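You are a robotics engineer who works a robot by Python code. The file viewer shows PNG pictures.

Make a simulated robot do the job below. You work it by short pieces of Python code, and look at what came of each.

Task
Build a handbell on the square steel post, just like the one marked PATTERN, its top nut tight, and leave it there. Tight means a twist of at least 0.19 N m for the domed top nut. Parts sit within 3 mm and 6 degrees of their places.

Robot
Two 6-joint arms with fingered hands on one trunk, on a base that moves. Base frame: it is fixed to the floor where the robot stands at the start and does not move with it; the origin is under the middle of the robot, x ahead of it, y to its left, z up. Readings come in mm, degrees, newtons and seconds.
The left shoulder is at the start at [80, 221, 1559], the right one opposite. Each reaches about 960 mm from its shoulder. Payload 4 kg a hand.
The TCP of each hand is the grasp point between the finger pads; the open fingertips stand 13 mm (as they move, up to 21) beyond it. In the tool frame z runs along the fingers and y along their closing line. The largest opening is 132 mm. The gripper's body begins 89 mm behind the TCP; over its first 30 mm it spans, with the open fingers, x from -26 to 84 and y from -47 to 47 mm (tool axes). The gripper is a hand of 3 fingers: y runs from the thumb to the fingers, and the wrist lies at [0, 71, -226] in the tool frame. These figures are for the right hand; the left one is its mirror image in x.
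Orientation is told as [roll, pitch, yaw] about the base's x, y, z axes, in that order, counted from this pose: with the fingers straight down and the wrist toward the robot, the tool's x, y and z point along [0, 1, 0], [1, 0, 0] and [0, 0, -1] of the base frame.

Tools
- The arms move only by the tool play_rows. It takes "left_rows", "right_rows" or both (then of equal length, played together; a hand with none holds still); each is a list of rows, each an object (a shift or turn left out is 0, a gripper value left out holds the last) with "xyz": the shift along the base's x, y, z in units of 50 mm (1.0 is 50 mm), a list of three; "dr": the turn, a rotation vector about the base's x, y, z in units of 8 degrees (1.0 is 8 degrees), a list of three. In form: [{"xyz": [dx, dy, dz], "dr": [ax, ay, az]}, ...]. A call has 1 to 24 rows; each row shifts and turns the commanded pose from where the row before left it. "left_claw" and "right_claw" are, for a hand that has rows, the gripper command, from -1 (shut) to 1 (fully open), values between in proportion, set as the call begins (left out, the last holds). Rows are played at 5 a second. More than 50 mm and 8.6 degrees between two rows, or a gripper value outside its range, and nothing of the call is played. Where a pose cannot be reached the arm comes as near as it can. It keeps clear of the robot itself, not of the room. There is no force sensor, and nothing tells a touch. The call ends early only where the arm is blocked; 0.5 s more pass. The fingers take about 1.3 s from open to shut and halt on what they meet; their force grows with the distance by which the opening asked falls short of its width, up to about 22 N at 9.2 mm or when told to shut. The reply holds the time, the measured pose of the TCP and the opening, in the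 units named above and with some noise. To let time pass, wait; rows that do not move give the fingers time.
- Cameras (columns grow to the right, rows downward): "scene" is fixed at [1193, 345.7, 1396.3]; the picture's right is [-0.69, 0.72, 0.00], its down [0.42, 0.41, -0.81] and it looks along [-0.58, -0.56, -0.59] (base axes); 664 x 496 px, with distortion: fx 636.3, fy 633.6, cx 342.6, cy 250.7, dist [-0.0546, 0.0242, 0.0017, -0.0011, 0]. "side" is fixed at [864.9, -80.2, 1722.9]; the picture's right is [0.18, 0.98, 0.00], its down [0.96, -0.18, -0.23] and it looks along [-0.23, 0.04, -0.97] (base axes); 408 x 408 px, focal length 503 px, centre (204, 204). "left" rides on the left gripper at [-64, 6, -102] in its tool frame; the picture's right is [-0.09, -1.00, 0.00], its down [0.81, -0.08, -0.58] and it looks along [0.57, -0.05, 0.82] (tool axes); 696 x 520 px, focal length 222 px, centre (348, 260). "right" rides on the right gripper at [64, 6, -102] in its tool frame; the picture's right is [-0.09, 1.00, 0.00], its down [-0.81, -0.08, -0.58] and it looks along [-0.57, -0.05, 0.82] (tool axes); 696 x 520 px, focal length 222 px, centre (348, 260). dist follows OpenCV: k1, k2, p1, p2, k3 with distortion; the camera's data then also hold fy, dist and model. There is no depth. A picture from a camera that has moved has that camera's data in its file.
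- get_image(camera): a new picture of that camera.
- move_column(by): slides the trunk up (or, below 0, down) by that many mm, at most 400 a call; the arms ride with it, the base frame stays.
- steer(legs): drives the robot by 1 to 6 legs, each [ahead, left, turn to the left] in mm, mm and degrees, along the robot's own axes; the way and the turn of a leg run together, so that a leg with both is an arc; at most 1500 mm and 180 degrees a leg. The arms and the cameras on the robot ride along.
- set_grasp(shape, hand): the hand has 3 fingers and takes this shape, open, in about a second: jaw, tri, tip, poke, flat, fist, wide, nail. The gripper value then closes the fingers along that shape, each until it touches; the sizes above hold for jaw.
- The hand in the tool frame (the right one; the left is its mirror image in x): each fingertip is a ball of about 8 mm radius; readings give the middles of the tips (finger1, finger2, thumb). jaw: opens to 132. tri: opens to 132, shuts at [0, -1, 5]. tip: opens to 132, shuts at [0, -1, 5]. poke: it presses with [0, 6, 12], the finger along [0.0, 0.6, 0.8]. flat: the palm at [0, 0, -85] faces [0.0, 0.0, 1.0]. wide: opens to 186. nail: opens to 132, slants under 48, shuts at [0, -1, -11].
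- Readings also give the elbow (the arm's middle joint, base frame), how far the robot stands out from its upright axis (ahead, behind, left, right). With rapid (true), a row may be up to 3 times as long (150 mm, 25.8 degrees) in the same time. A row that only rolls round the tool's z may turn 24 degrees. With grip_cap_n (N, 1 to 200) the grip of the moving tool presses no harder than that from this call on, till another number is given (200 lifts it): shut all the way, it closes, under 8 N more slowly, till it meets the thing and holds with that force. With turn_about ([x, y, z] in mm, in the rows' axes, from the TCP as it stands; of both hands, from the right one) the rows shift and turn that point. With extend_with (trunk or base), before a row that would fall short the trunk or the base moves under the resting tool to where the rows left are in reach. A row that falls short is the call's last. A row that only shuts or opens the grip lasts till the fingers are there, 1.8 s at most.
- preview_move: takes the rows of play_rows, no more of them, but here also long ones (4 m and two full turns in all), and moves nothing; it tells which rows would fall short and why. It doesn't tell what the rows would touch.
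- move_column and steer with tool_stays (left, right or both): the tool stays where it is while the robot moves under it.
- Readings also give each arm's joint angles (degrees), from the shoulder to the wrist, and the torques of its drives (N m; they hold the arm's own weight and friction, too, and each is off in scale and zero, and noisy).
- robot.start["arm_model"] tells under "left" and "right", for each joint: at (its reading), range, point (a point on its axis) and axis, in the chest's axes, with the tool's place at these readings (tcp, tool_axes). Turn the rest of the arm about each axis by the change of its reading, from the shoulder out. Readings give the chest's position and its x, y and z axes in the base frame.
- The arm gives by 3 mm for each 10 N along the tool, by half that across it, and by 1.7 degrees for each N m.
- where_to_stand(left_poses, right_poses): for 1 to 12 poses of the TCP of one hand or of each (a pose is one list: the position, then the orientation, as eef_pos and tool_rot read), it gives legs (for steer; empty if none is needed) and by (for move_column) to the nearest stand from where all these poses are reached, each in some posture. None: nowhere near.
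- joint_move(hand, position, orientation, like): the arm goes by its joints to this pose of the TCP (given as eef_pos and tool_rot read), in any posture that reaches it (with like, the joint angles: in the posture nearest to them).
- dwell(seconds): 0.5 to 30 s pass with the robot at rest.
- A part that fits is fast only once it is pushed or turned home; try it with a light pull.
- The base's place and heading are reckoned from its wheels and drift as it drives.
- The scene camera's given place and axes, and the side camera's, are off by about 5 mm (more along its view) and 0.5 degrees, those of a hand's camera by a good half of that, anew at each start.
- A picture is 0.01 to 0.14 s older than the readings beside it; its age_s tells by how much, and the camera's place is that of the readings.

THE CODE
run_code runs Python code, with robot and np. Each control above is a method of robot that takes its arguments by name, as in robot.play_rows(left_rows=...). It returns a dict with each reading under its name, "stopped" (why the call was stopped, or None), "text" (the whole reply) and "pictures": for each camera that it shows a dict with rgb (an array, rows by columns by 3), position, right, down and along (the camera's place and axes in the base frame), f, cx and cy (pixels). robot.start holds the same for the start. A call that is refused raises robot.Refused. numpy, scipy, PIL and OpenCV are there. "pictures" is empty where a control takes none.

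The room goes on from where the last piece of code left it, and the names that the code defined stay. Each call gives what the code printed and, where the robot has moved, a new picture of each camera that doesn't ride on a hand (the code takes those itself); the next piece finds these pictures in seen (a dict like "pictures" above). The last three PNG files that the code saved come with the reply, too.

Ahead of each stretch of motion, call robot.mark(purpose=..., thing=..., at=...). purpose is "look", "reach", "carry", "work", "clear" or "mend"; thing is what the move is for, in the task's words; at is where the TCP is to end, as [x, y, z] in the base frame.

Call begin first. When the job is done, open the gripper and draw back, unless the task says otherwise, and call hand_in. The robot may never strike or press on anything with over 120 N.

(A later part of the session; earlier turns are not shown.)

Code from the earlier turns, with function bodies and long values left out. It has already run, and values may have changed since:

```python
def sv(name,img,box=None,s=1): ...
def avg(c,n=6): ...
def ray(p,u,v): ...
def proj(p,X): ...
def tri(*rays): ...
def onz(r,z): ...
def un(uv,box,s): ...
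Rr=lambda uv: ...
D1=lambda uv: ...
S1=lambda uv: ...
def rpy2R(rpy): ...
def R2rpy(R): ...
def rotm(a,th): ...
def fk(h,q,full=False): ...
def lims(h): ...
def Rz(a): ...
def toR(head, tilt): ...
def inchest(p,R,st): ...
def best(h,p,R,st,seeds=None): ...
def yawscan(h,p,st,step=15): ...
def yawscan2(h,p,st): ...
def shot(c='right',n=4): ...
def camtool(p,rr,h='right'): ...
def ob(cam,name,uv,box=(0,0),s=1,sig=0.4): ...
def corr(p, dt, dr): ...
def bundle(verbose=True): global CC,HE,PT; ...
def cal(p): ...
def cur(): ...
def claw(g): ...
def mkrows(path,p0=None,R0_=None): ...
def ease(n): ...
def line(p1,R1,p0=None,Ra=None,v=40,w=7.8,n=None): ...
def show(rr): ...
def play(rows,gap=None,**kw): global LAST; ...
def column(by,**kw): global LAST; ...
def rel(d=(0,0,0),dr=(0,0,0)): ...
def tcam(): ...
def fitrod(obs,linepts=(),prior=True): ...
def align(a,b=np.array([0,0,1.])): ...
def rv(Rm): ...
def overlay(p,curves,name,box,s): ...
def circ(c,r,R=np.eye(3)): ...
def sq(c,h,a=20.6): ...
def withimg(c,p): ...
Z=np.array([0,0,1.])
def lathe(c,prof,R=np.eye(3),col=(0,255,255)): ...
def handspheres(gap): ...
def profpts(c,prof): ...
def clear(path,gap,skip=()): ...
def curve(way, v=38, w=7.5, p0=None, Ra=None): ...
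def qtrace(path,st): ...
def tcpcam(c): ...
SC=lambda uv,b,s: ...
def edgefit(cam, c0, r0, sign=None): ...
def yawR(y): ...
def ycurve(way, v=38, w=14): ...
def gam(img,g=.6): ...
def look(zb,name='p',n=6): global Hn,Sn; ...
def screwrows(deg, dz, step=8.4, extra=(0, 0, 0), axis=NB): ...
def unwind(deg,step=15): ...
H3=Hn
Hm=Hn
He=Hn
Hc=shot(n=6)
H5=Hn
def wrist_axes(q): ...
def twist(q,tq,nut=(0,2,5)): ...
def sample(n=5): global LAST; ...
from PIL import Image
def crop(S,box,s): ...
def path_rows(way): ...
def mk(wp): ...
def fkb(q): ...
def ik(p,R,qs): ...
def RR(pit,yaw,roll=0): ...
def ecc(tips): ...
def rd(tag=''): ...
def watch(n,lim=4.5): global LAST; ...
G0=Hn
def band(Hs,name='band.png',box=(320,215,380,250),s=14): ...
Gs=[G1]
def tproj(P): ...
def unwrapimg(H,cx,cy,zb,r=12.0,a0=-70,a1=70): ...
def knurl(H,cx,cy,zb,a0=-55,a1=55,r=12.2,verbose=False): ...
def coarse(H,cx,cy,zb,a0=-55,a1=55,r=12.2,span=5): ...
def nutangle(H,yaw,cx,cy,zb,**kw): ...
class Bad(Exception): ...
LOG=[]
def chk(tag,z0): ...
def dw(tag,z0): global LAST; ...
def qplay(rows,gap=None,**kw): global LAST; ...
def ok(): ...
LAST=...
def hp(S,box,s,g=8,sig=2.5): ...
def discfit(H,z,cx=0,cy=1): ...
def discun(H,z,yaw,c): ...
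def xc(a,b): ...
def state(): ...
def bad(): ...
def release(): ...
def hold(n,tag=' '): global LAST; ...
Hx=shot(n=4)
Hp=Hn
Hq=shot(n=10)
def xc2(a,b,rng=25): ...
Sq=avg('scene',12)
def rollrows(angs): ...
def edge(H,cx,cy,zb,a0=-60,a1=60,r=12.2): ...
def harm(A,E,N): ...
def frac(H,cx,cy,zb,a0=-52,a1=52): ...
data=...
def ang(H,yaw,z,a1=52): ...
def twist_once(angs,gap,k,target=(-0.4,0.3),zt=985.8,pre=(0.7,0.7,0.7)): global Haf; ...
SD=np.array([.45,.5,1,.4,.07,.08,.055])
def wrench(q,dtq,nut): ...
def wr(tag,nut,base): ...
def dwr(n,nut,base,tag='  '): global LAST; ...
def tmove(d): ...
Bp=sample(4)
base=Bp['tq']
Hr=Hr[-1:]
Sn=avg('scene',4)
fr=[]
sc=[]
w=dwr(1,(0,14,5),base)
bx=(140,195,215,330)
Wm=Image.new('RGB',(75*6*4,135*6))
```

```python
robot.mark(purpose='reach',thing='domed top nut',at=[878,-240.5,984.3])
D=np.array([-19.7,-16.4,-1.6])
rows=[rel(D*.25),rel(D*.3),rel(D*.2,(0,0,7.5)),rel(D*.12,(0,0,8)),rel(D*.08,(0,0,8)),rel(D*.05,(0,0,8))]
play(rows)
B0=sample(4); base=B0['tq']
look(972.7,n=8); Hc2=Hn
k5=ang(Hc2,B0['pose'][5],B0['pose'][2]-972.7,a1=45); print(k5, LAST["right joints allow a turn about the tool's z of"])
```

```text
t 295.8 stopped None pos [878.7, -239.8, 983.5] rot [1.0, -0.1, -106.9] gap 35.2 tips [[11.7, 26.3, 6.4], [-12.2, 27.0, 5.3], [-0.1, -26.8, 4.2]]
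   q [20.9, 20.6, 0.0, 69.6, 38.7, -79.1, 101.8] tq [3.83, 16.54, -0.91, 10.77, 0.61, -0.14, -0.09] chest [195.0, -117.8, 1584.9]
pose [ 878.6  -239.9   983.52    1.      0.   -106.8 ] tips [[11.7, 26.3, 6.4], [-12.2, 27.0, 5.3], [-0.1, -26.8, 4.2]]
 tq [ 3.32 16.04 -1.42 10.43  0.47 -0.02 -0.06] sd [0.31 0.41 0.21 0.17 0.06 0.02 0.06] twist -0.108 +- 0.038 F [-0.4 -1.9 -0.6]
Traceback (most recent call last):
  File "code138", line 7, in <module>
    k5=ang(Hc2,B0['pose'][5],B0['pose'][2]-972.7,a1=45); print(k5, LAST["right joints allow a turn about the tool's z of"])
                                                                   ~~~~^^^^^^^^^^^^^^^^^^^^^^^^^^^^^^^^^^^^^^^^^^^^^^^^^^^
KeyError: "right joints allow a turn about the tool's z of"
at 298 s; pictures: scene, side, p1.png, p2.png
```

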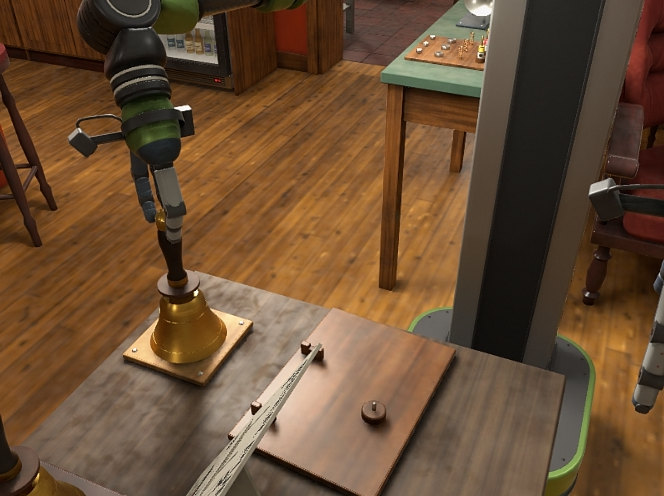

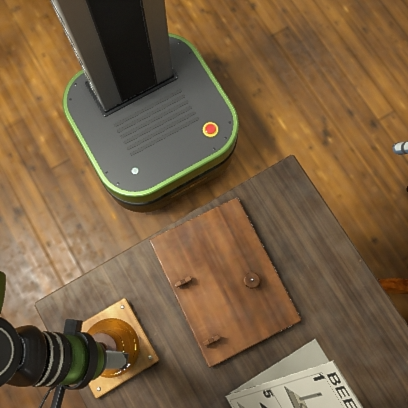

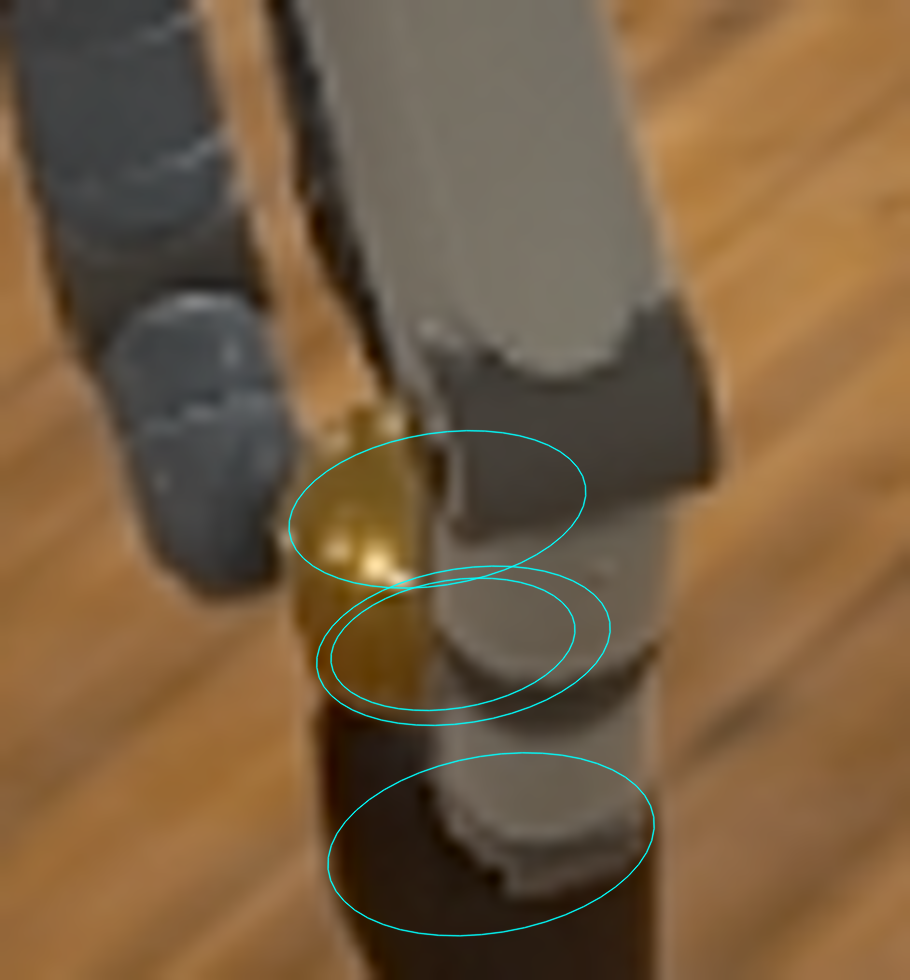

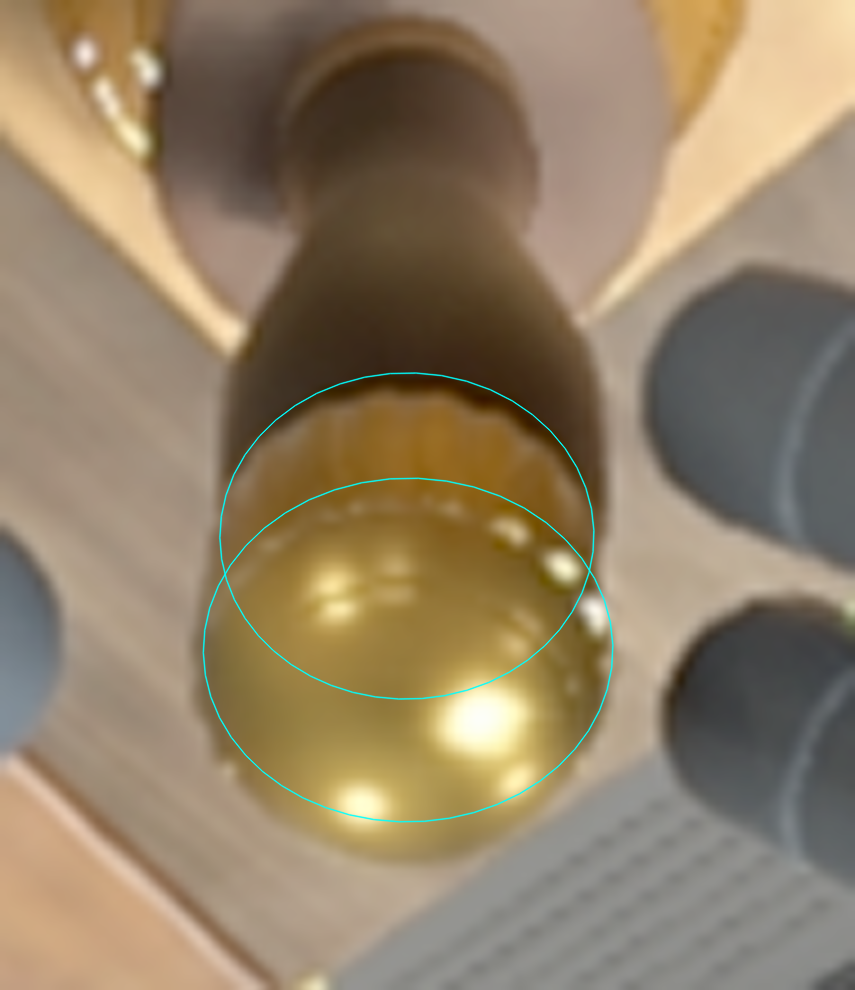

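```python
robot.mark(purpose='work',thing='domed top nut',at=[878,-240,984])
try:
    qplay([tmove((0,1.2,0.5)),rel()],gap=12,grip_cap_n=10); rd('closed')
    hold(3)
    print('stable')
except Bad:
    print('bad', release()); rd('after')
```

```text
closed t 298.8 pos [876.7, -241.1, 986.8] yaw -106.8 tips [[12.3, 15.3, 6.6], [-12.0, 16.7, 5.6], [0.7, -17.0, 3.5]] nut [-0.7  1.7 18.8] tw -0.14 F [-0.3 -1.2 -0.4] tq [3.76, 14.67, -0.87, 9.22, 0.3, -0.05, -0.1]
  t 299.4 pos [879.1, -240.5, 986.4] yaw -106.9 tips [[12.7, 11.7, 4.6], [-11.8, 16.9, 5.5], [-0.1, -14.7, 3.5]] nut [-2.   2.5 17.4] tw -0.22 F [1.  1.9 0.6] tq [3.4, 12.52, -0.55, 7.53, -0.54, 0.04, -0.29]
  t 299.9 pos [878.9, -240.6, 986.4] yaw -107.0 tips [[12.5, 8.8, 3.6], [-12.7, 17.9, 4.1], [0.4, -13.7, 2.9]] nut [-3.8  3.1 17.3] tw -0.13 F [-1.2  0.5  0.1] tq [3.15, 12.12, 0.1, 7.51, -0.05, -0.34, 0.0]
t 301.3 stopped None pos [877.6, -241.6, 984.9] rot [0.7, -0.2, -106.9] gap 56.9 tips [[12.0, 37.2, 5.1], [-12.0, 35.4, 5.2], [-0.3, -37.1, 3.7]]
   q [21.0, 20.7, 0.0, 69.6, 38.7, -79.4, 101.9] tq [3.03, 17.32, -0.63, 10.16, 0.68, 0.06, -0.16] chest [195.1, -118.1, 1585.1]
bad opened
after t 301.3 pos [877.6, -241.6, 984.9] yaw -106.9 tips [[12.0, 37.2, 5.1], [-12.0, 35.4, 5.2], [-0.3, -37.1, 3.7]] nut [ 2.7  0.6 37.8] tw -0.19 F [-0.1 -2.9 -0.9] tq [3.03, 17.32, -0.63, 10.16, 0.68, 0.06, -0.16]
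at 301 s; pictures: scene, side
```

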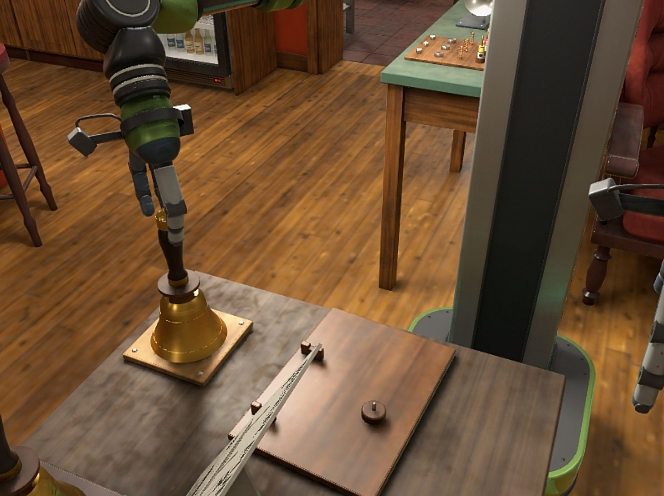

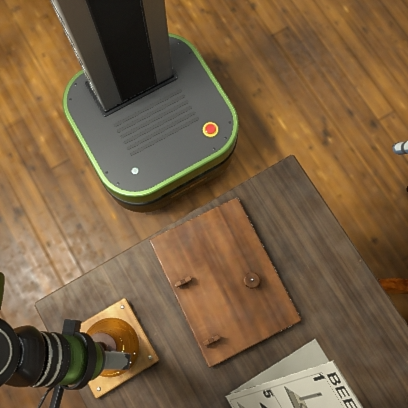

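```python
look(972.7,n=10)
print(ang(Hn,LAST['right_tool_rot'][2],LAST['right_eef_pos'][2]-972.7))
from PIL import Image
im=gam(Sn['rgb'] if isinstance(Sn,dict) else Sn,.75)
im=np.asarray(im).astype(np.uint8)
Image.fromarray(im[170:300,115:225]).resize((110*8,130*8),Image.LANCZOS).save('p3.png')
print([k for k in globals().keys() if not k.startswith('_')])
```

```text
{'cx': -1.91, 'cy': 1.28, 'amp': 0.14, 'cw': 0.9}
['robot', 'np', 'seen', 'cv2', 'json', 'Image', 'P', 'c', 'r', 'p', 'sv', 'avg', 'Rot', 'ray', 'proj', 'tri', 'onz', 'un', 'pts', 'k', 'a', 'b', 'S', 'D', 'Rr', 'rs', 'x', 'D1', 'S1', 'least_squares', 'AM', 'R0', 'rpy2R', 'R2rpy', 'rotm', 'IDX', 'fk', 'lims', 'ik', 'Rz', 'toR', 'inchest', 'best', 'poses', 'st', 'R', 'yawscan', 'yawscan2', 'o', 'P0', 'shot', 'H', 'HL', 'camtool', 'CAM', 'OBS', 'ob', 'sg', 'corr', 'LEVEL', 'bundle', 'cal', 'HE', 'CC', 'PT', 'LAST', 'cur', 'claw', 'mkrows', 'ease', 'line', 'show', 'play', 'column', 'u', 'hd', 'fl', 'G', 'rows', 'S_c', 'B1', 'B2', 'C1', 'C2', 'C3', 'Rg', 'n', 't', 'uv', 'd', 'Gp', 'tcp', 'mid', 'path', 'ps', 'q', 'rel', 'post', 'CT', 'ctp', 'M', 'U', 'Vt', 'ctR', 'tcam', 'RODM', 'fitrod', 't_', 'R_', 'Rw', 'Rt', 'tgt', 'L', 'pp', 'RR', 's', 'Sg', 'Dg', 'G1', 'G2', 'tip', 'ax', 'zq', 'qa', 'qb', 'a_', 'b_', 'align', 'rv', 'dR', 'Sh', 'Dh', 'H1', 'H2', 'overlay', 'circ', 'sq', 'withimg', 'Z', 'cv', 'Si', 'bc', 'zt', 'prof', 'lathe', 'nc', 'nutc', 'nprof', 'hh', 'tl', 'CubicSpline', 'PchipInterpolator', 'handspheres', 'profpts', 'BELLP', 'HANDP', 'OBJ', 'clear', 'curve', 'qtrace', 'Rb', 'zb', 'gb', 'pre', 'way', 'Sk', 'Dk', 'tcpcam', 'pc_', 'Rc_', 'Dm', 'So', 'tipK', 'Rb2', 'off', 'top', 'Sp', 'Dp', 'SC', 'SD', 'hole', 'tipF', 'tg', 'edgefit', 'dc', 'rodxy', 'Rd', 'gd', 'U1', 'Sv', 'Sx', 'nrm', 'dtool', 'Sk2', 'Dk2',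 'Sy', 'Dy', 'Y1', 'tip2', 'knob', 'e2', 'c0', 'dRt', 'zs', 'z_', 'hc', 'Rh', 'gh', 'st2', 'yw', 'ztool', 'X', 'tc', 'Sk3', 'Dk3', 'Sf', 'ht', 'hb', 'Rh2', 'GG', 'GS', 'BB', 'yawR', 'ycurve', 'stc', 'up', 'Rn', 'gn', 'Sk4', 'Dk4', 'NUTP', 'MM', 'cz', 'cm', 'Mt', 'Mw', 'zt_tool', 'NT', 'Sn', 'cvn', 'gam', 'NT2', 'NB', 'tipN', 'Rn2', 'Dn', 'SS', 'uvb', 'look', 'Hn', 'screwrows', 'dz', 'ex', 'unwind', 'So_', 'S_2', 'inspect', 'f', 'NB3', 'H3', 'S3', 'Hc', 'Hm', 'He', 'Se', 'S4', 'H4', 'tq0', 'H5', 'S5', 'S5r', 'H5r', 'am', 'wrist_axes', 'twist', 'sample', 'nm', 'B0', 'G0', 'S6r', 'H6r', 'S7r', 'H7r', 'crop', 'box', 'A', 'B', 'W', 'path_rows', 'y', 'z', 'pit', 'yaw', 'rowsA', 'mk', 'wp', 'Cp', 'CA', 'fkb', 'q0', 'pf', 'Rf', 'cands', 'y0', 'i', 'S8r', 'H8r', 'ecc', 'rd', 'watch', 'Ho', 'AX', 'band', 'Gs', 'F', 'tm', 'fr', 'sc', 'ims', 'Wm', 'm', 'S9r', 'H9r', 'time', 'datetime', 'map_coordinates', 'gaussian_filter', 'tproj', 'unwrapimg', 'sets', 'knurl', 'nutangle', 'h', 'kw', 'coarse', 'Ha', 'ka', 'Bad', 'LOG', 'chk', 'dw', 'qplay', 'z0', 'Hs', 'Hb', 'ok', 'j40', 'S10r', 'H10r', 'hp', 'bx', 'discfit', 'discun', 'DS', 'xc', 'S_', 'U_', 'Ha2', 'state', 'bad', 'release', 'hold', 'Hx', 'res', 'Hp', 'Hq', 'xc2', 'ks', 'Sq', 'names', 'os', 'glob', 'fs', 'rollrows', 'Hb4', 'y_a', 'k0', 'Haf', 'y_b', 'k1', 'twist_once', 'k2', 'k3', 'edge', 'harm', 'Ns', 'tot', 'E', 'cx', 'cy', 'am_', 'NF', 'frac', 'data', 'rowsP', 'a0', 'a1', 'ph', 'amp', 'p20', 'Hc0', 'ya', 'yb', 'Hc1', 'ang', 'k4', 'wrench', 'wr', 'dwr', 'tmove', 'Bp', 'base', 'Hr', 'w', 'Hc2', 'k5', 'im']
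at 301 s; pictures: p1.png, p2.png, p3.png
```

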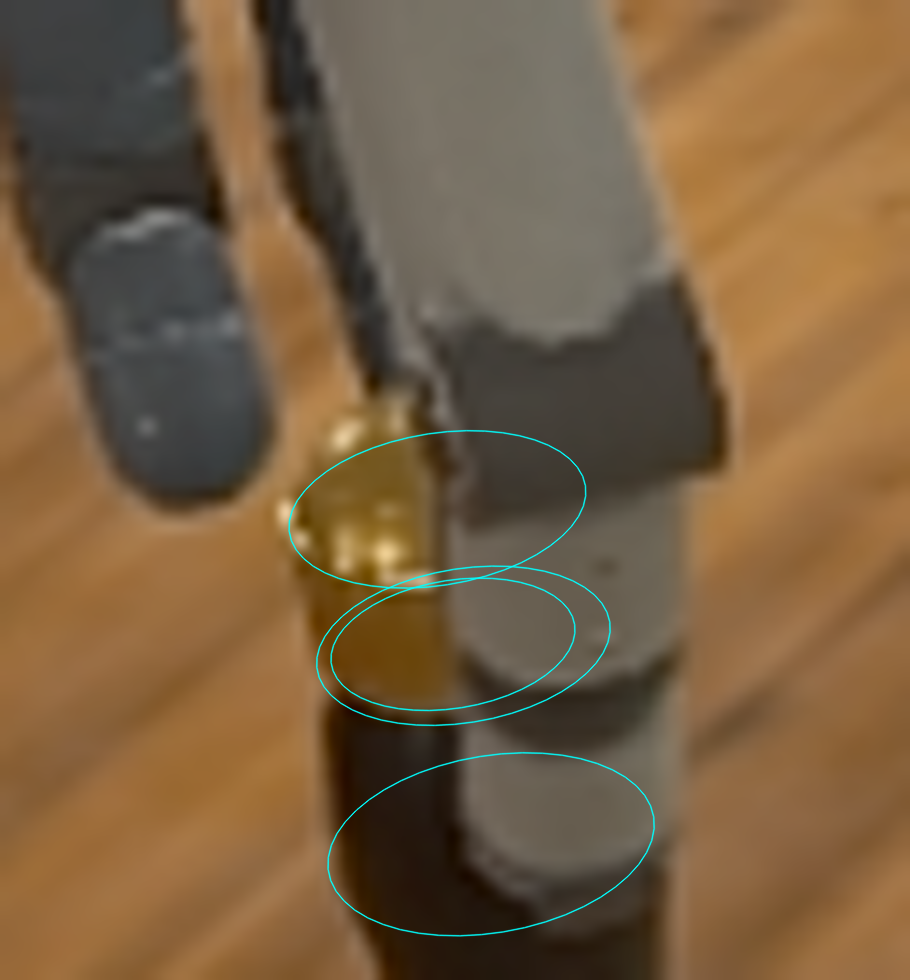

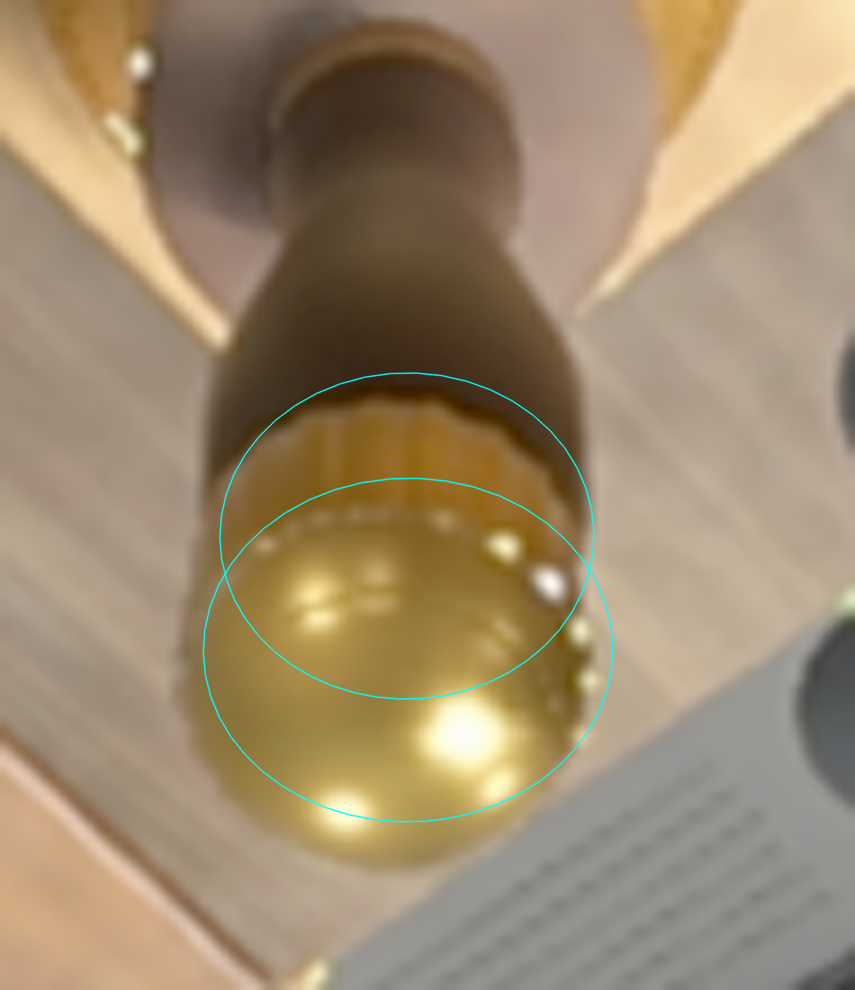

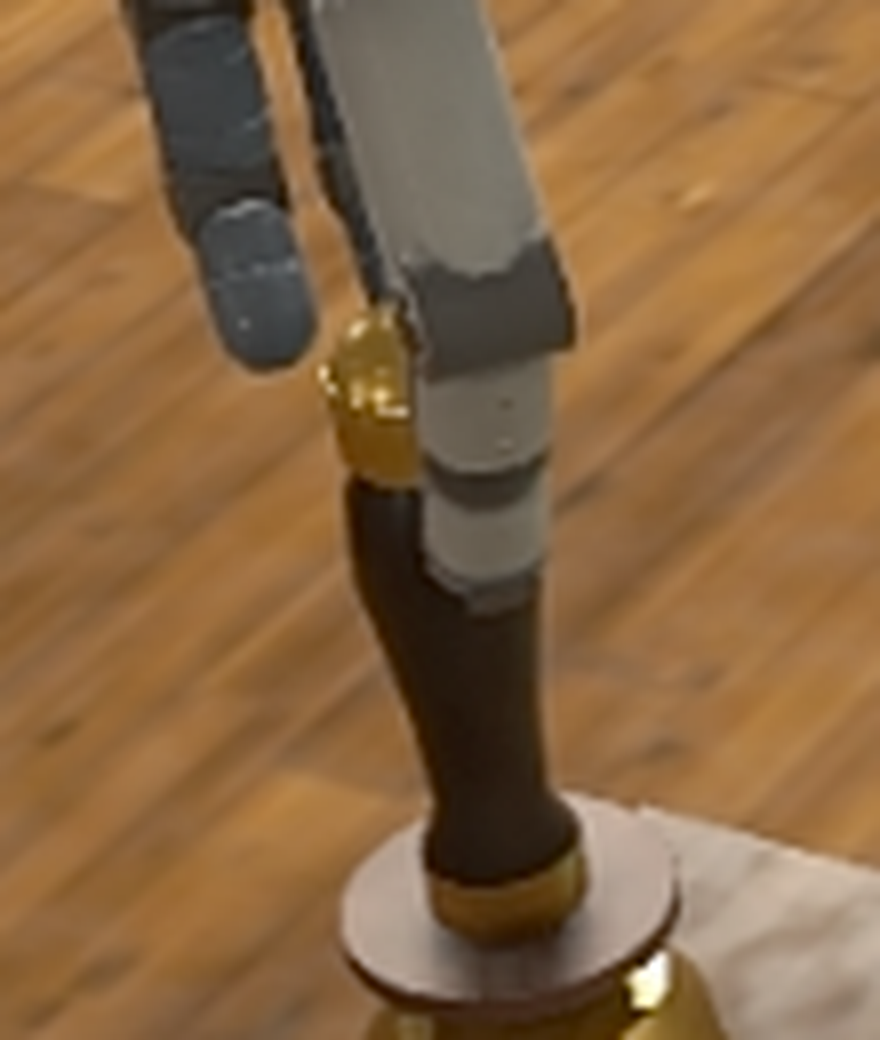

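```python
np.set_printoptions(precision=2,suppress=True)
for l in LOG[:40]: print(l[0],l[1],l[2],round(l[3],2),np.round(l[4],1),np.round(l[5],1),l[6])
for nm_ in ['B0','G0']:
    v=globals()[nm_]
    if isinstance(v,dict): print(nm_,{k_:(x_ if not hasattr(x_,'shape') or x_.size<20 else 'arr') for k_,x_ in v.items()})
print([(d_[0],)+tuple(d_[2:]) for d_ in data])
import os,glob
print(sorted(glob.glob('*.png'))[:100], os.getcwd())
```

```text
10N 229.8 135.1 0.2 [ 0.8 -2.5 -0.7] [-0.5  1.4 17.9] 987.4
B0 {'q': array([ 20.9 ,  20.65,   0.  ,  69.6 ,  38.7 , -79.2 , 101.8 ]), 'tq': array([ 3.32, 16.04, -1.42, 10.43,  0.47, -0.02, -0.06]), 'tw': np.float64(-0.10836484497716932), 'pose': array([ 878.6 , -239.9 ,  983.52,    1.  ,    0.  , -106.8 ])}
G0 {'position': array([ 861.4, -302.2, 1085.4]), 'right': array([-0.96,  0.27,  0.01]), 'down': array([0.22, 0.79, 0.58]), 'along': array([ 0.15,  0.56, -0.82]), 'f': 222.1, 'cx': 348.0, 'cy': 260.0, 'age_s': 0.026, 'rgb': 'arr', 'rd': {'stopped': None, 'taken': ''}}
[('H3', -158.9, 2.3, 3.2, 12, -52, 22), ('Hm', 3.0, 0.4, 0.9, 11.3, -52, 15), ('He', -158.6, 0.2, 0.7, 12, -52, 15), ('H4', -158.7, 1.2, -0.6, 13.8, -52, 52), ('Hc5', 171.3, 0.2, 3.4, 11.8, -52, 22), ('H5', 2.9, 11.2, 5.7, 16, -52, 52), ('H5r', 3.4, 0.6, 0.9, 13.4, -52, 52), ('H8r', 169.8, -0.6, 0.8, 8.2, -52, 52), ('Ho', 169.8, -0.6, 0.8, 10.7, -52, 52), ('G0', 169.8, -0.4, 1.5, 10.5, -52, 20), ('G1', 161.9, -0.4, 1.5, 10.5, -52, 20), ('Gs1', 134.9, 6.5, 2.8, 14, -52, 30), ('H9r', 134.8, 12.4, 0.5, 10.4, -52, 52), ('Ha', 134.8, 0.7, -0.8, 11.1, -52, 52), ('H10r', 125.1, -1, 26.5, 48.6, -60, 35), ('Ha2', 169.53, -1.3, 2, 9.4, -52, 52), ('Hx', 169.5, -0.9, 0.8, 10.8, -52, 52), ('Hp', 169.5, -0.4, 0.5, 10.8, -52, 52), ('Hq', 169.5, -0.6, 2, 12.4, -52, 52), ('Hb4', 169.5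, -1, 0.6, 12.7, -52, 45), ('tw3', -19.5, -1, 0.1, 13.4, -52, 52)]
['b.png', 'b1.png', 'b2.png', 'band.png', 'c.png', 'c1.png', 'c2.png', 'c3.png', 'cmp.png', 'd.png', 'd1.png', 'disc.png', 'e.png', 'e1.png', 'f.png', 'f1.png', 'full.png', 'g.png', 'g1.png', 'g2.png', 'g3.png', 'h1.png', 'h2.png', 'h3.png', 'hp1.png', 'hp2.png', 'k.png', 'k1.png', 'k2.png', 'l.png', 'l1.png', 'left.png', 'm1.png', 'm2.png', 'n.png', 'nutzoom.png', 'o.png', 'o1.png', 'o2.png', 'p1.png', 'p2.png', 'p3.png', 'pat.png', 'r.png', 'r1.png', 'r2.png', 'r3.png', 'right.png', 'right2.png', 's.png', 'sc.png', 'scene.png', 'scene2.png', 'scene3.png', 'scene4.png', 'scene5.png', 'scenefull.png', 'seq.png', 'side.png', 'side2.png', 'side3.png', 'sidefull.png', 't.png', 'u.png', 'unw.png', 'v1.png', 'v2.png', 'w.png', 'x.png', 'x2.png'] /workdir/runs/start0
at 301 s; pictures: none, as the robot has not moved
```

```python
from PIL import ImageDraw
nms=[('H3',H3),('Hm',Hm),('He',He),('Hc',Hc),('H5',H5),('G0',G0),('Gs0',Gs[0]),('Gs1',Gs[1]),('Hx',Hx),('Hp',Hp),('Hq',Hq),('Hr',Hr)]
W_=Image.new('RGB',(4*480,3*480))
for i,(n_,H_) in enumerate(nms):
    im=np.asarray(gam(H_['rgb'],.7)).astype(np.uint8)
    t_=Image.fromarray(im[180:380,250:450]).resize((480,480),Image.LANCZOS)
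    ImageDraw.Draw(t_).text((5,5),n_,fill=(0,255,255))
    W_.paste(t_,((i%4)*480,(i//4)*480))
W_.save('cmp.png')
```

```text
Traceback (most recent call last):
  File "code144", line 5, in <module>
    im=np.asarray(gam(H_['rgb'],.7)).astype(np.uint8)
                      ~~^^^^^^^
TypeError: list indices must be integers or slices, not str
at 301 s; pictures: none, as the robot has not moved
```

```python
items=[]
for n_ in ['H3','Hm','He','Hc','H5','G0','Gs','Hx','Hp','Hq','Hr','Hs','Hb']:
    v=globals()[n_]
    if isinstance(v,list):
        for j,x_ in enumerate(v):
            if isinstance(x_,dict) and 'rgb' in x_: items.append((n_+str(j),x_))
    elif isinstance(v,dict) and 'rgb' in v: items.append((n_,v))
print([i[0] for i in items])
items=items[:20]
W_=Image.new('RGB',(5*400,4*400))
for i,(n_,H_) in enumerate(items):
    im=np.asarray(gam(H_['rgb'],.7)).astype(np.uint8)
    t_=Image.fromarray(im[190:370,260:440]).resize((400,400),Image.LANCZOS)
    ImageDraw.Draw(t_).text((5,5),n_,fill=(0,255,255))
    W_.paste(t_,((i%5)*400,(i//5)*400))
W_.save('cmp.png')
```

```text
['H3', 'Hm', 'He', 'Hc', 'H5', 'G0', 'Gs0', 'Gs1', 'Hx', 'Hp', 'Hq', 'Hr0', 'Hr1', 'Hr2', 'Hr3', 'Hr4', 'Hs0', 'Hb']
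at 301 s; pictures: cmp.png
```

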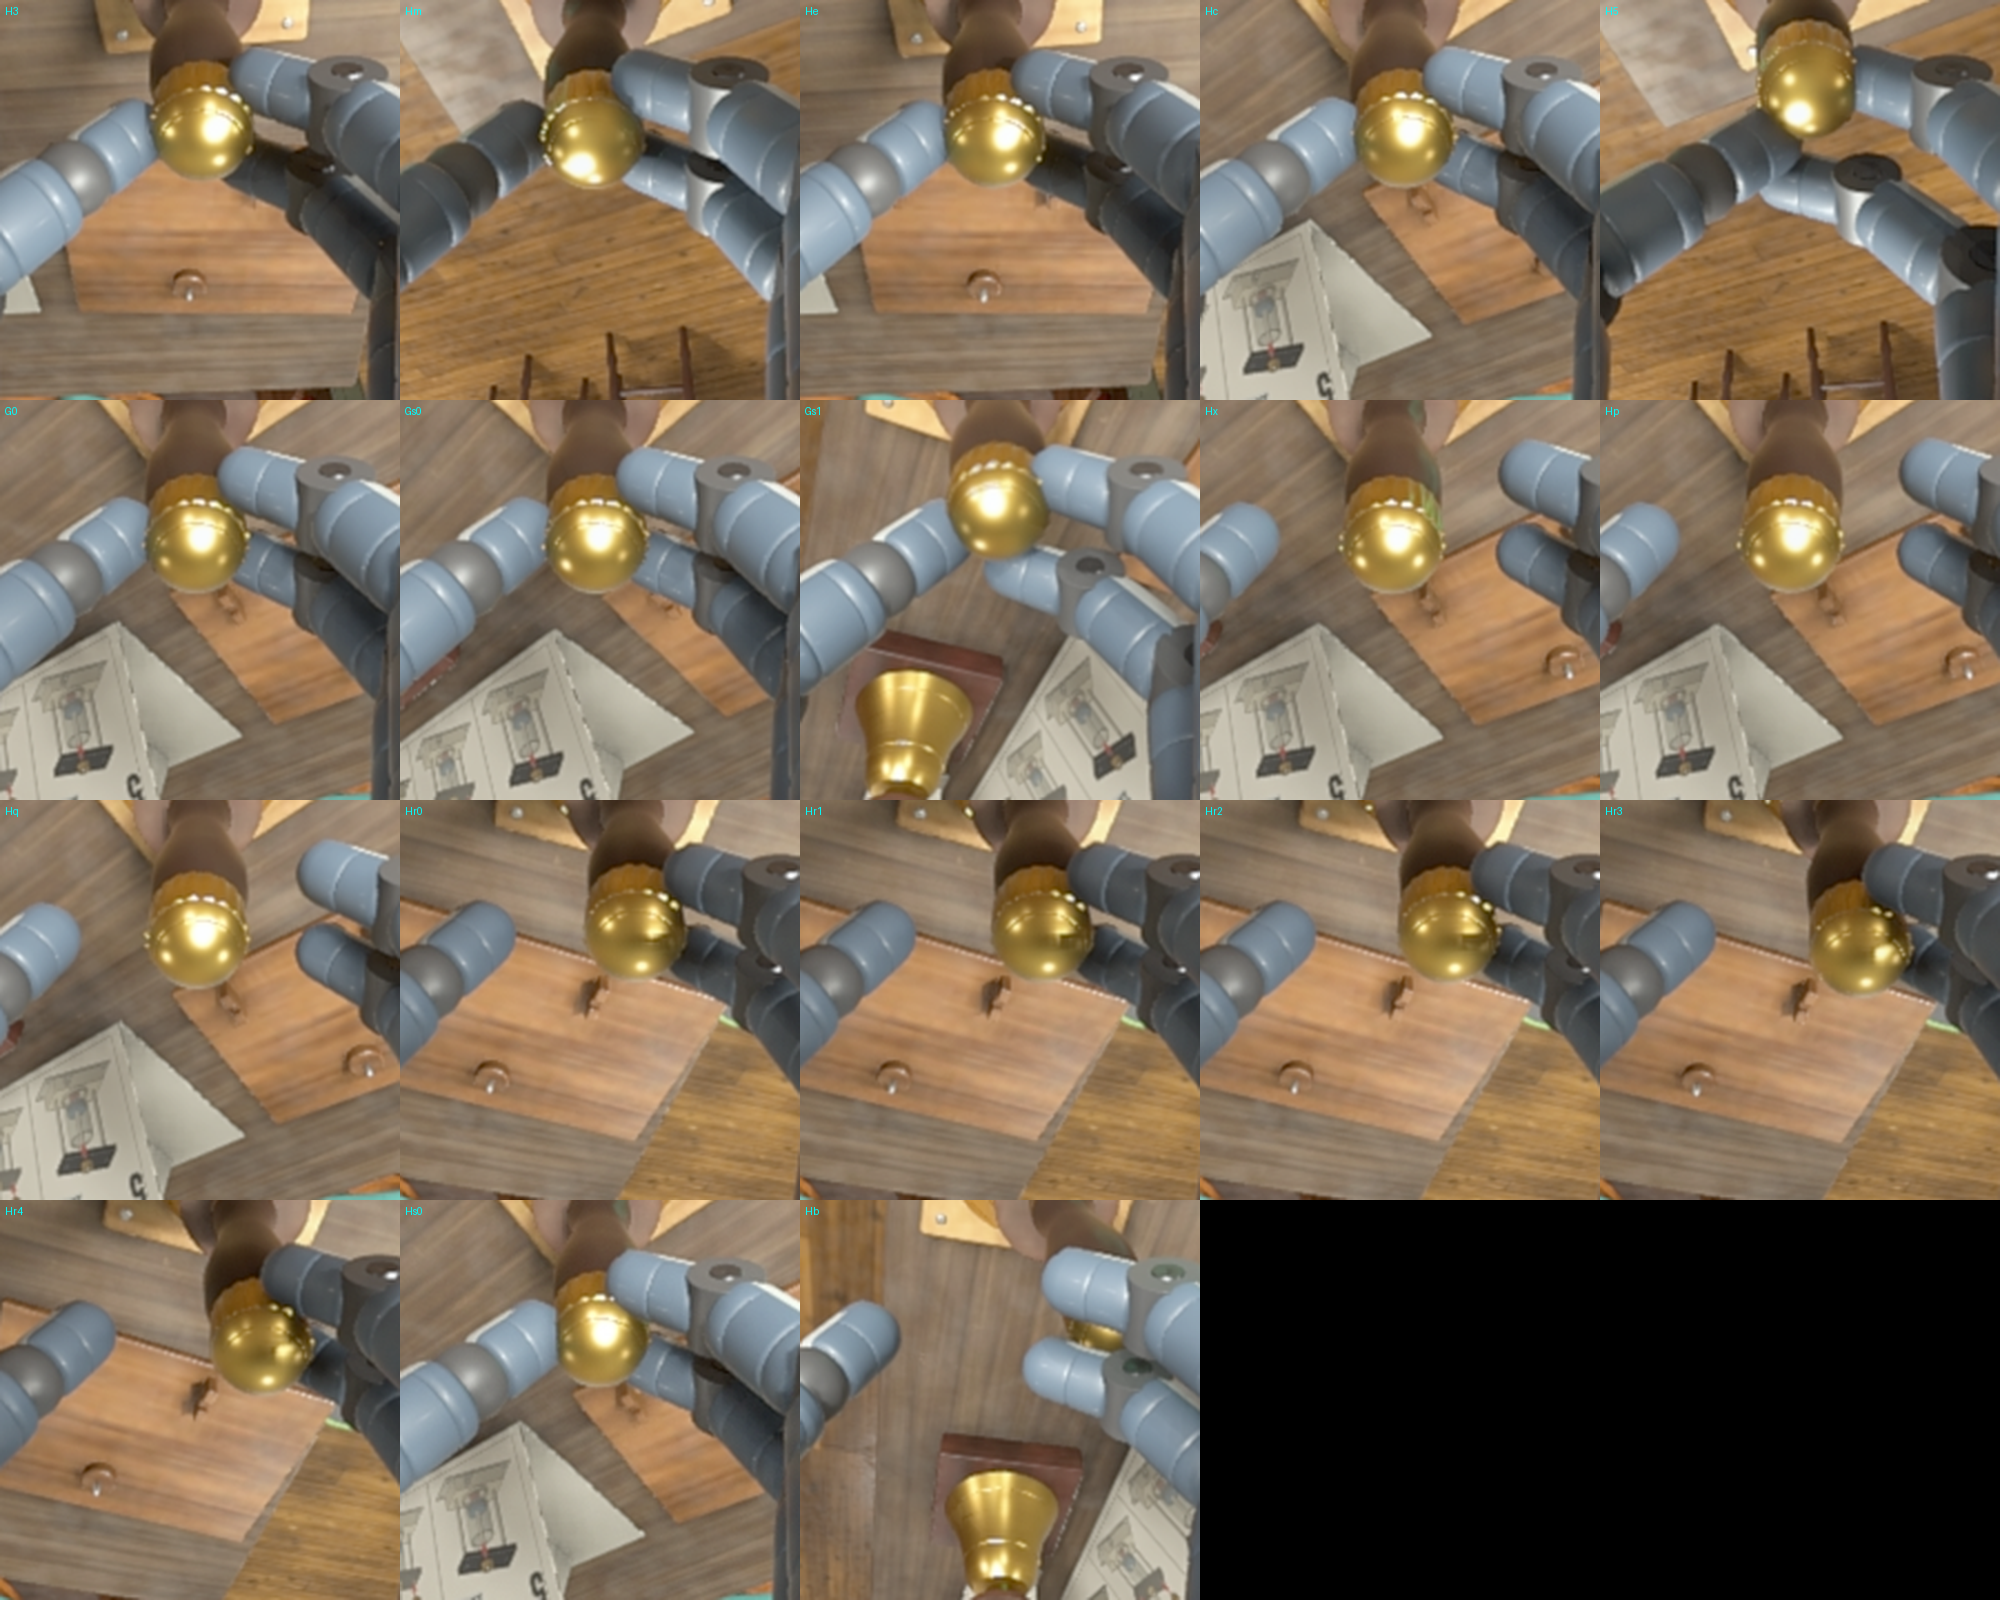

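```python
p,R=cur()
Nw=p+R@np.array([-1.5,1.7,0]); print('nut',Nw)
Rf=Rz(58)@R
pf=Nw-Rf@np.array([0,3.0,0]); pf[2]=1009
robot.mark(purpose='mend',thing='domed top nut',at=[float(v) for v in pf.round(0)])
d=pf-p
fz=np.array([.3,.45,.25,0,0,0,0]); fa=np.array([6.4,8.5,8.5,8.5,8.5,8.5,8.5]); fa=np.r_[fa,58-fa.sum()]
rowsJ=[rel((d[0]/7,d[1]/7,d[2]*fz[i]),(0,0,fa[i])) for i in range(7)]
pv=robot.preview_move(right_rows=rowsJ); print(pv['text'][:400])
play(rowsJ[:3])
play(rowsJ[3:],gap=6,grip_cap_n=22); rd('hover')
look(972.7,n=6)
```

```text
nut [ 875.67 -242.79  984.89]
every row is in reach
right fingertips at the last pose, as now bent (base frame): [[907.0, -260.0, 1003.0], [888.0, -275.0, 1003.0], [850.0, -212.0, 1004.0]]
t 302.4 stopped None pos [877.1, -239.7, 1009.7] rot [1.0, -0.1, -83.6] gap 56.0 tips [[12.3, 36.1, 5.0], [-12.0, 35.4, 5.2], [-0.3, -37.1, 3.7]]
   q [21.3, 24.9, 0.0, 67.3, 39.8, -95.6, 84.9] tq [2.94, 17.98, -1.01, 10.32, 0.59, -0.15, -0.14] chest [194.2, -118.0, 1585.9]
t 303.8 stopped None pos [873.7, -239.5, 1007.0] rot [0.6, -0.3, -49.4] gap 6.5 tips [[12.3, 6.1, 2.8], [-12.6, 6.9, 3.1], [0.9, -4.6, -0.1]]
   q [19.6, 32.2, 0.0, 55.3, 32.1, -111.7, 55.2] tq [2.76, 19.59, -0.84, 8.9, 0.32, -0.38, -0.1] chest [194.5, -117.9, 1585.9]
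hover t 303.8 pos [873.7, -239.5, 1007.0] yaw -49.4 tips [[12.3, 6.1, 2.8], [-12.6, 6.9, 3.1], [0.9, -4.6, -0.1]] nut [-0.1  7.9 12.5] tw -0.15 F [-0.4 -1.9 -0.6] tq [2.76, 19.59, -0.84, 8.9, 0.32, -0.38, -0.1]
at 304 s; pictures: scene, side, p1.png, p2.png
```

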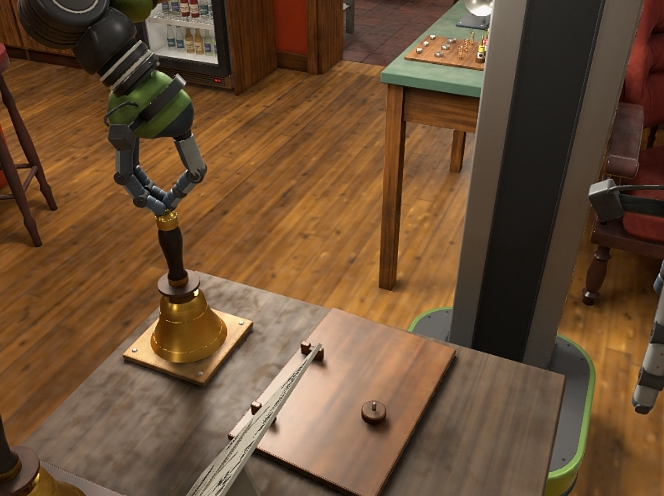

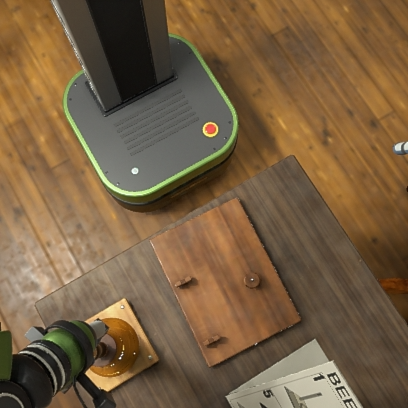

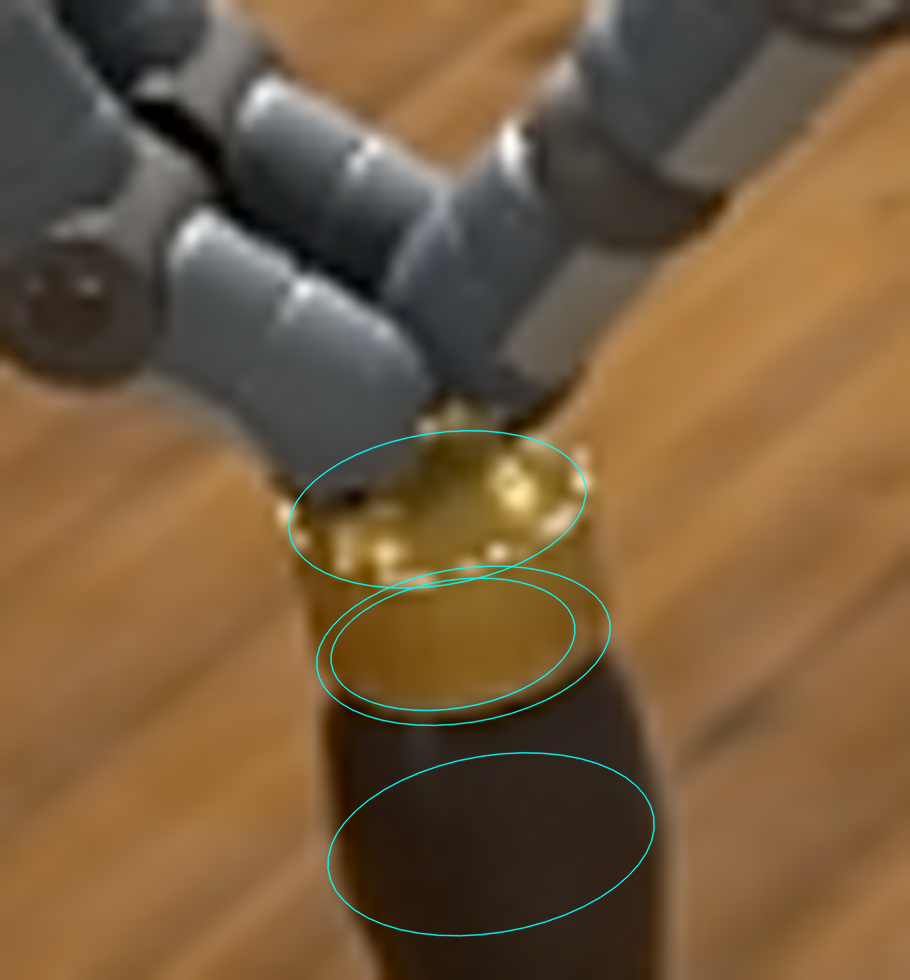

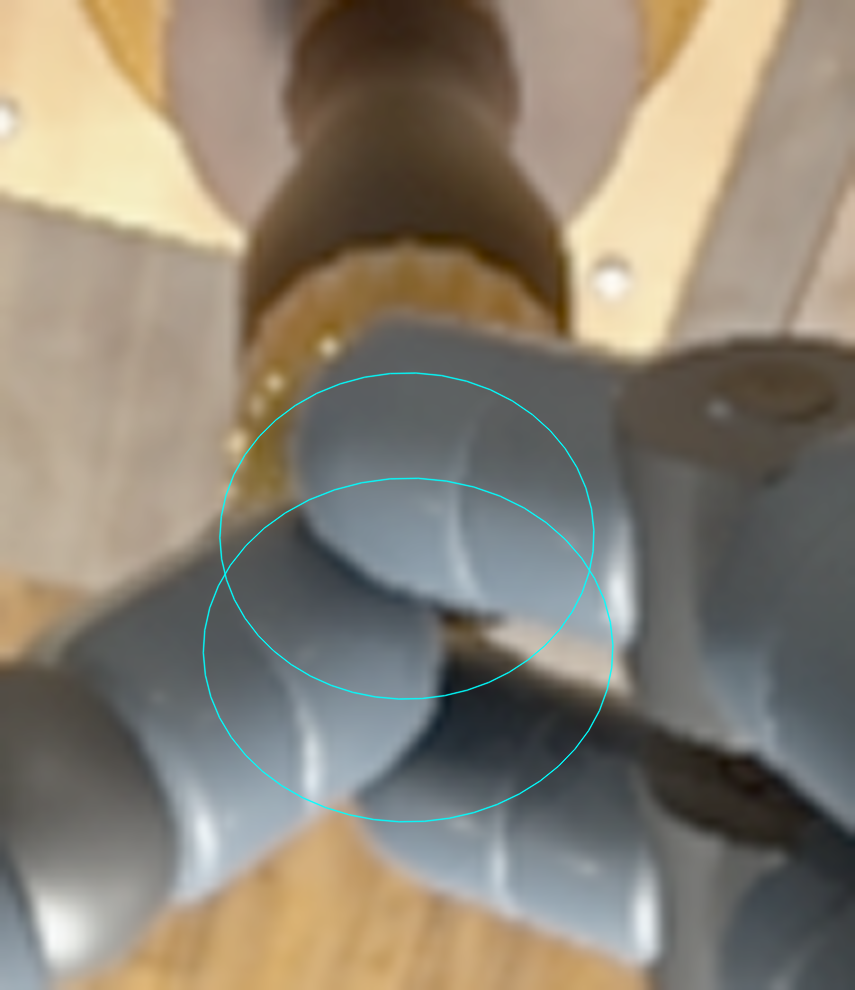

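```python
qplay([rel()],gap=10); rd('gap10'); print(LAST['right_finger_gap'])
BJ=sample(4); print(LAST['right_finger_gap'])
```

```text
gap10 t 304.3 pos [873.5, -239.5, 1006.9] yaw -49.5 tips [[11.4, 13.3, 5.7], [-11.5, 12.8, 5.4], [0.0, -13.0, 4.2]] nut [ 0.2  2.5 15.5] tw -0.02 F [ 0.1 -2.3 -0.7] tq [2.51, 19.62, -0.56, 9.33, 0.47, -0.32, -0.03]
8.1
pose [ 873.5  -239.6  1006.92    0.6    -0.3   -49.6 ] tips [[11.4, 13.3, 5.7], [-11.5, 12.8, 5.4], [0.2, -14.2, 3.8]]
 tq [ 3.08 18.96 -1.2   9.59  0.42 -0.3  -0.04] sd [0.43 0.19 0.5  0.18 0.04 0.08 0.04] twist -0.039 +- 0.041 F [ 0.1 -2.1 -0.6]
8.9
at 306 s; pictures: scene, side
```

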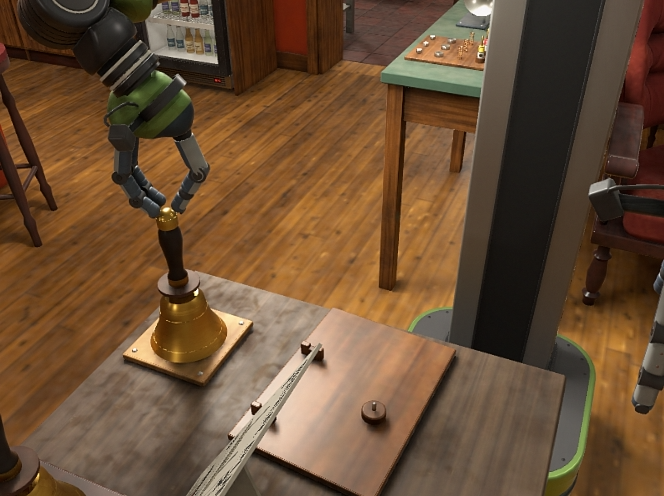

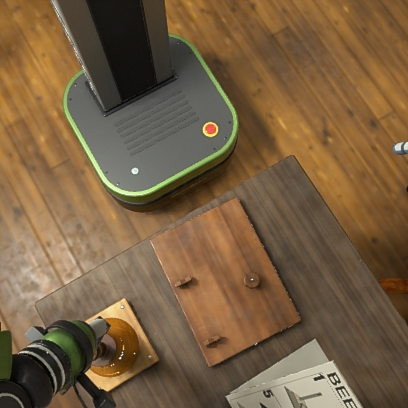

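```python
def hview(cx,cy,name='p2.png',n=6):
    global Hn
    Hn=shot(n=n); zb=LAST['right_eef_pos'][2]-972.7
    c0=np.array([cx,cy,zb]); tc=dict(tcam()); tc['rgb']=gam(Hn['rgb'])
    overlay(tc,[(circ(c0,12.4),(0,255,255)),(circ(c0-Z*14,12.4),(0,255,255))],name,(305,170,400,290),9)
hview(-0.4,3.9)
print(ang(Hn,LAST['right_tool_rot'][2],LAST['right_eef_pos'][2]-972.7,a1=10))
```

```text
{'cx': -0.32, 'cy': 2.91, 'amp': 0.14, 'cw': 1.3}
at 306 s; pictures: p2.png
```

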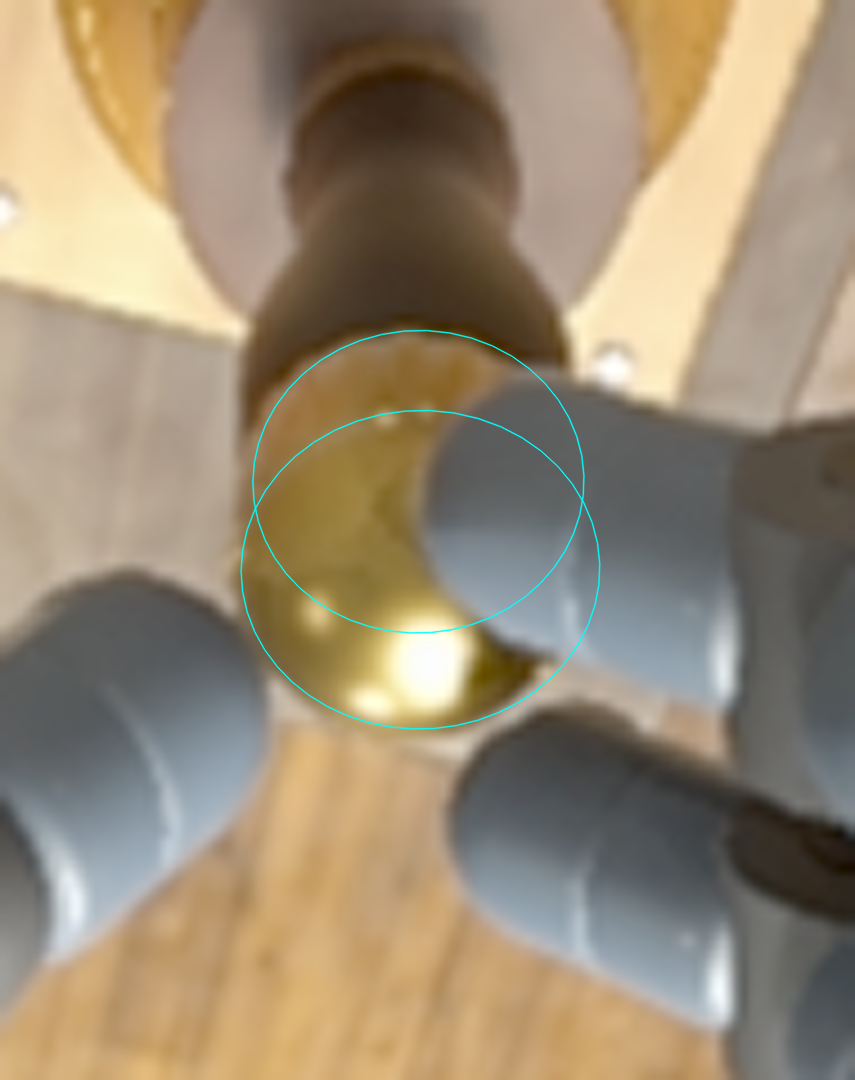

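```python
robot.mark(purpose='work',thing='domed top nut',at=[875,-241,996])
baseJ=BJ['tq'].copy()
def rj(tag=''):
    tp=np.array(LAST['right_fingertips']); e=ecc(tp); z=LAST['right_eef_pos'][2]
    w=wrench(LAST['right_joint angles'],np.array(LAST['right_joint torques'])-baseJ,(0,2,z-972.7-18))
    print(tag,'t',LAST['time'],'pos',LAST['right_eef_pos'],'yaw',LAST['right_tool_rot'][2],'gap',LAST['right_finger_gap'],'tips',tp.tolist(),'c',e.round(1),'h',(z-tp[:,2]-972.7).round(1),'F',w[:3].round(1),'T %.2f'%w[3],'j7',LAST['right_joint torques'][6],LAST['stopped'] or '')
    return w,e,tp
qplay([tmove((0,1.5,-4))]); rj('d4')
for i in range(3):
    qplay([rel((0,0,-2))]); w,e,tp=rj('d')
    if abs(w[2])>20 or abs(e[0])>3: break
for i in range(2):
    LAST=robot.dwell(seconds=0.5); rj(' ')
```

```text
d4 t 306.9 pos [874.5, -242.1, 1003.6] yaw -49.6 gap 9.0 tips [[11.4, 13.3, 5.7], [-11.5, 12.8, 5.4], [0.2, -14.2, 3.8]] c [ 0.2  1.8 16. ] h [25.2 25.5 27.1] F [-0.   0.6 -0.3] T -0.11 j7 -0.12 
d t 307.4 pos [875.6, -242.0, 1004.0] yaw -49.6 gap 9.1 tips [[11.4, 13.3, 5.7], [-11.5, 12.8, 5.4], [0.2, -14.2, 3.8]] c [ 0.2  1.8 16. ] h [25.6 25.9 27.5] F [-0.2  0.3  1. ] T -0.10 j7 -0.1 
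d t 308.0 pos [875.4, -241.8, 1003.8] yaw -49.6 gap 9.3 tips [[11.8, 12.8, 5.0], [-11.5, 12.8, 5.4], [0.2, -14.2, 3.8]] c [ 0.2  1.8 16. ] h [26.1 25.7 27.3] F [ 0.2 -0.6  4.3] T -0.03 j7 -0.08 
d t 308.8 pos [875.5, -241.5, 1003.6] yaw -49.6 gap 11.8 tips [[11.8, 12.8, 5.0], [-11.5, 12.8, 5.4], [-0.2, -15.6, 3.5]] c [ 0.2  1.  16.6] h [25.9 25.5 27.4] F [ 0.7 -1.3  6.6] T -0.10 j7 -0.18 
  t 309.3 pos [875.6, -241.5, 1003.6] yaw -49.6 gap 11.1 tips [[11.8, 12.8, 5.0], [-11.5, 12.8, 5.4], [-0.1, -13.7, 3.7]] c [ 0.2  2.1 15.8] h [25.9 25.5 27.2] F [ 0.7 -1.4  7.1] T -0.24 j7 -0.3 
  t 309.8 pos [874.7, -242.3, 1001.8] yaw -49.6 gap 11.0 tips [[11.4, 12.0, 5.0], [-12.2, 11.7, 4.6], [-0.1, -13.7, 3.7]] c [-0.3  1.8 15.5] h [24.1 24.5 25.4] F [ 0.4 -2.1  6.8] T -0.04 j7 -0.12
at 310 s; pictures: scene, side
```

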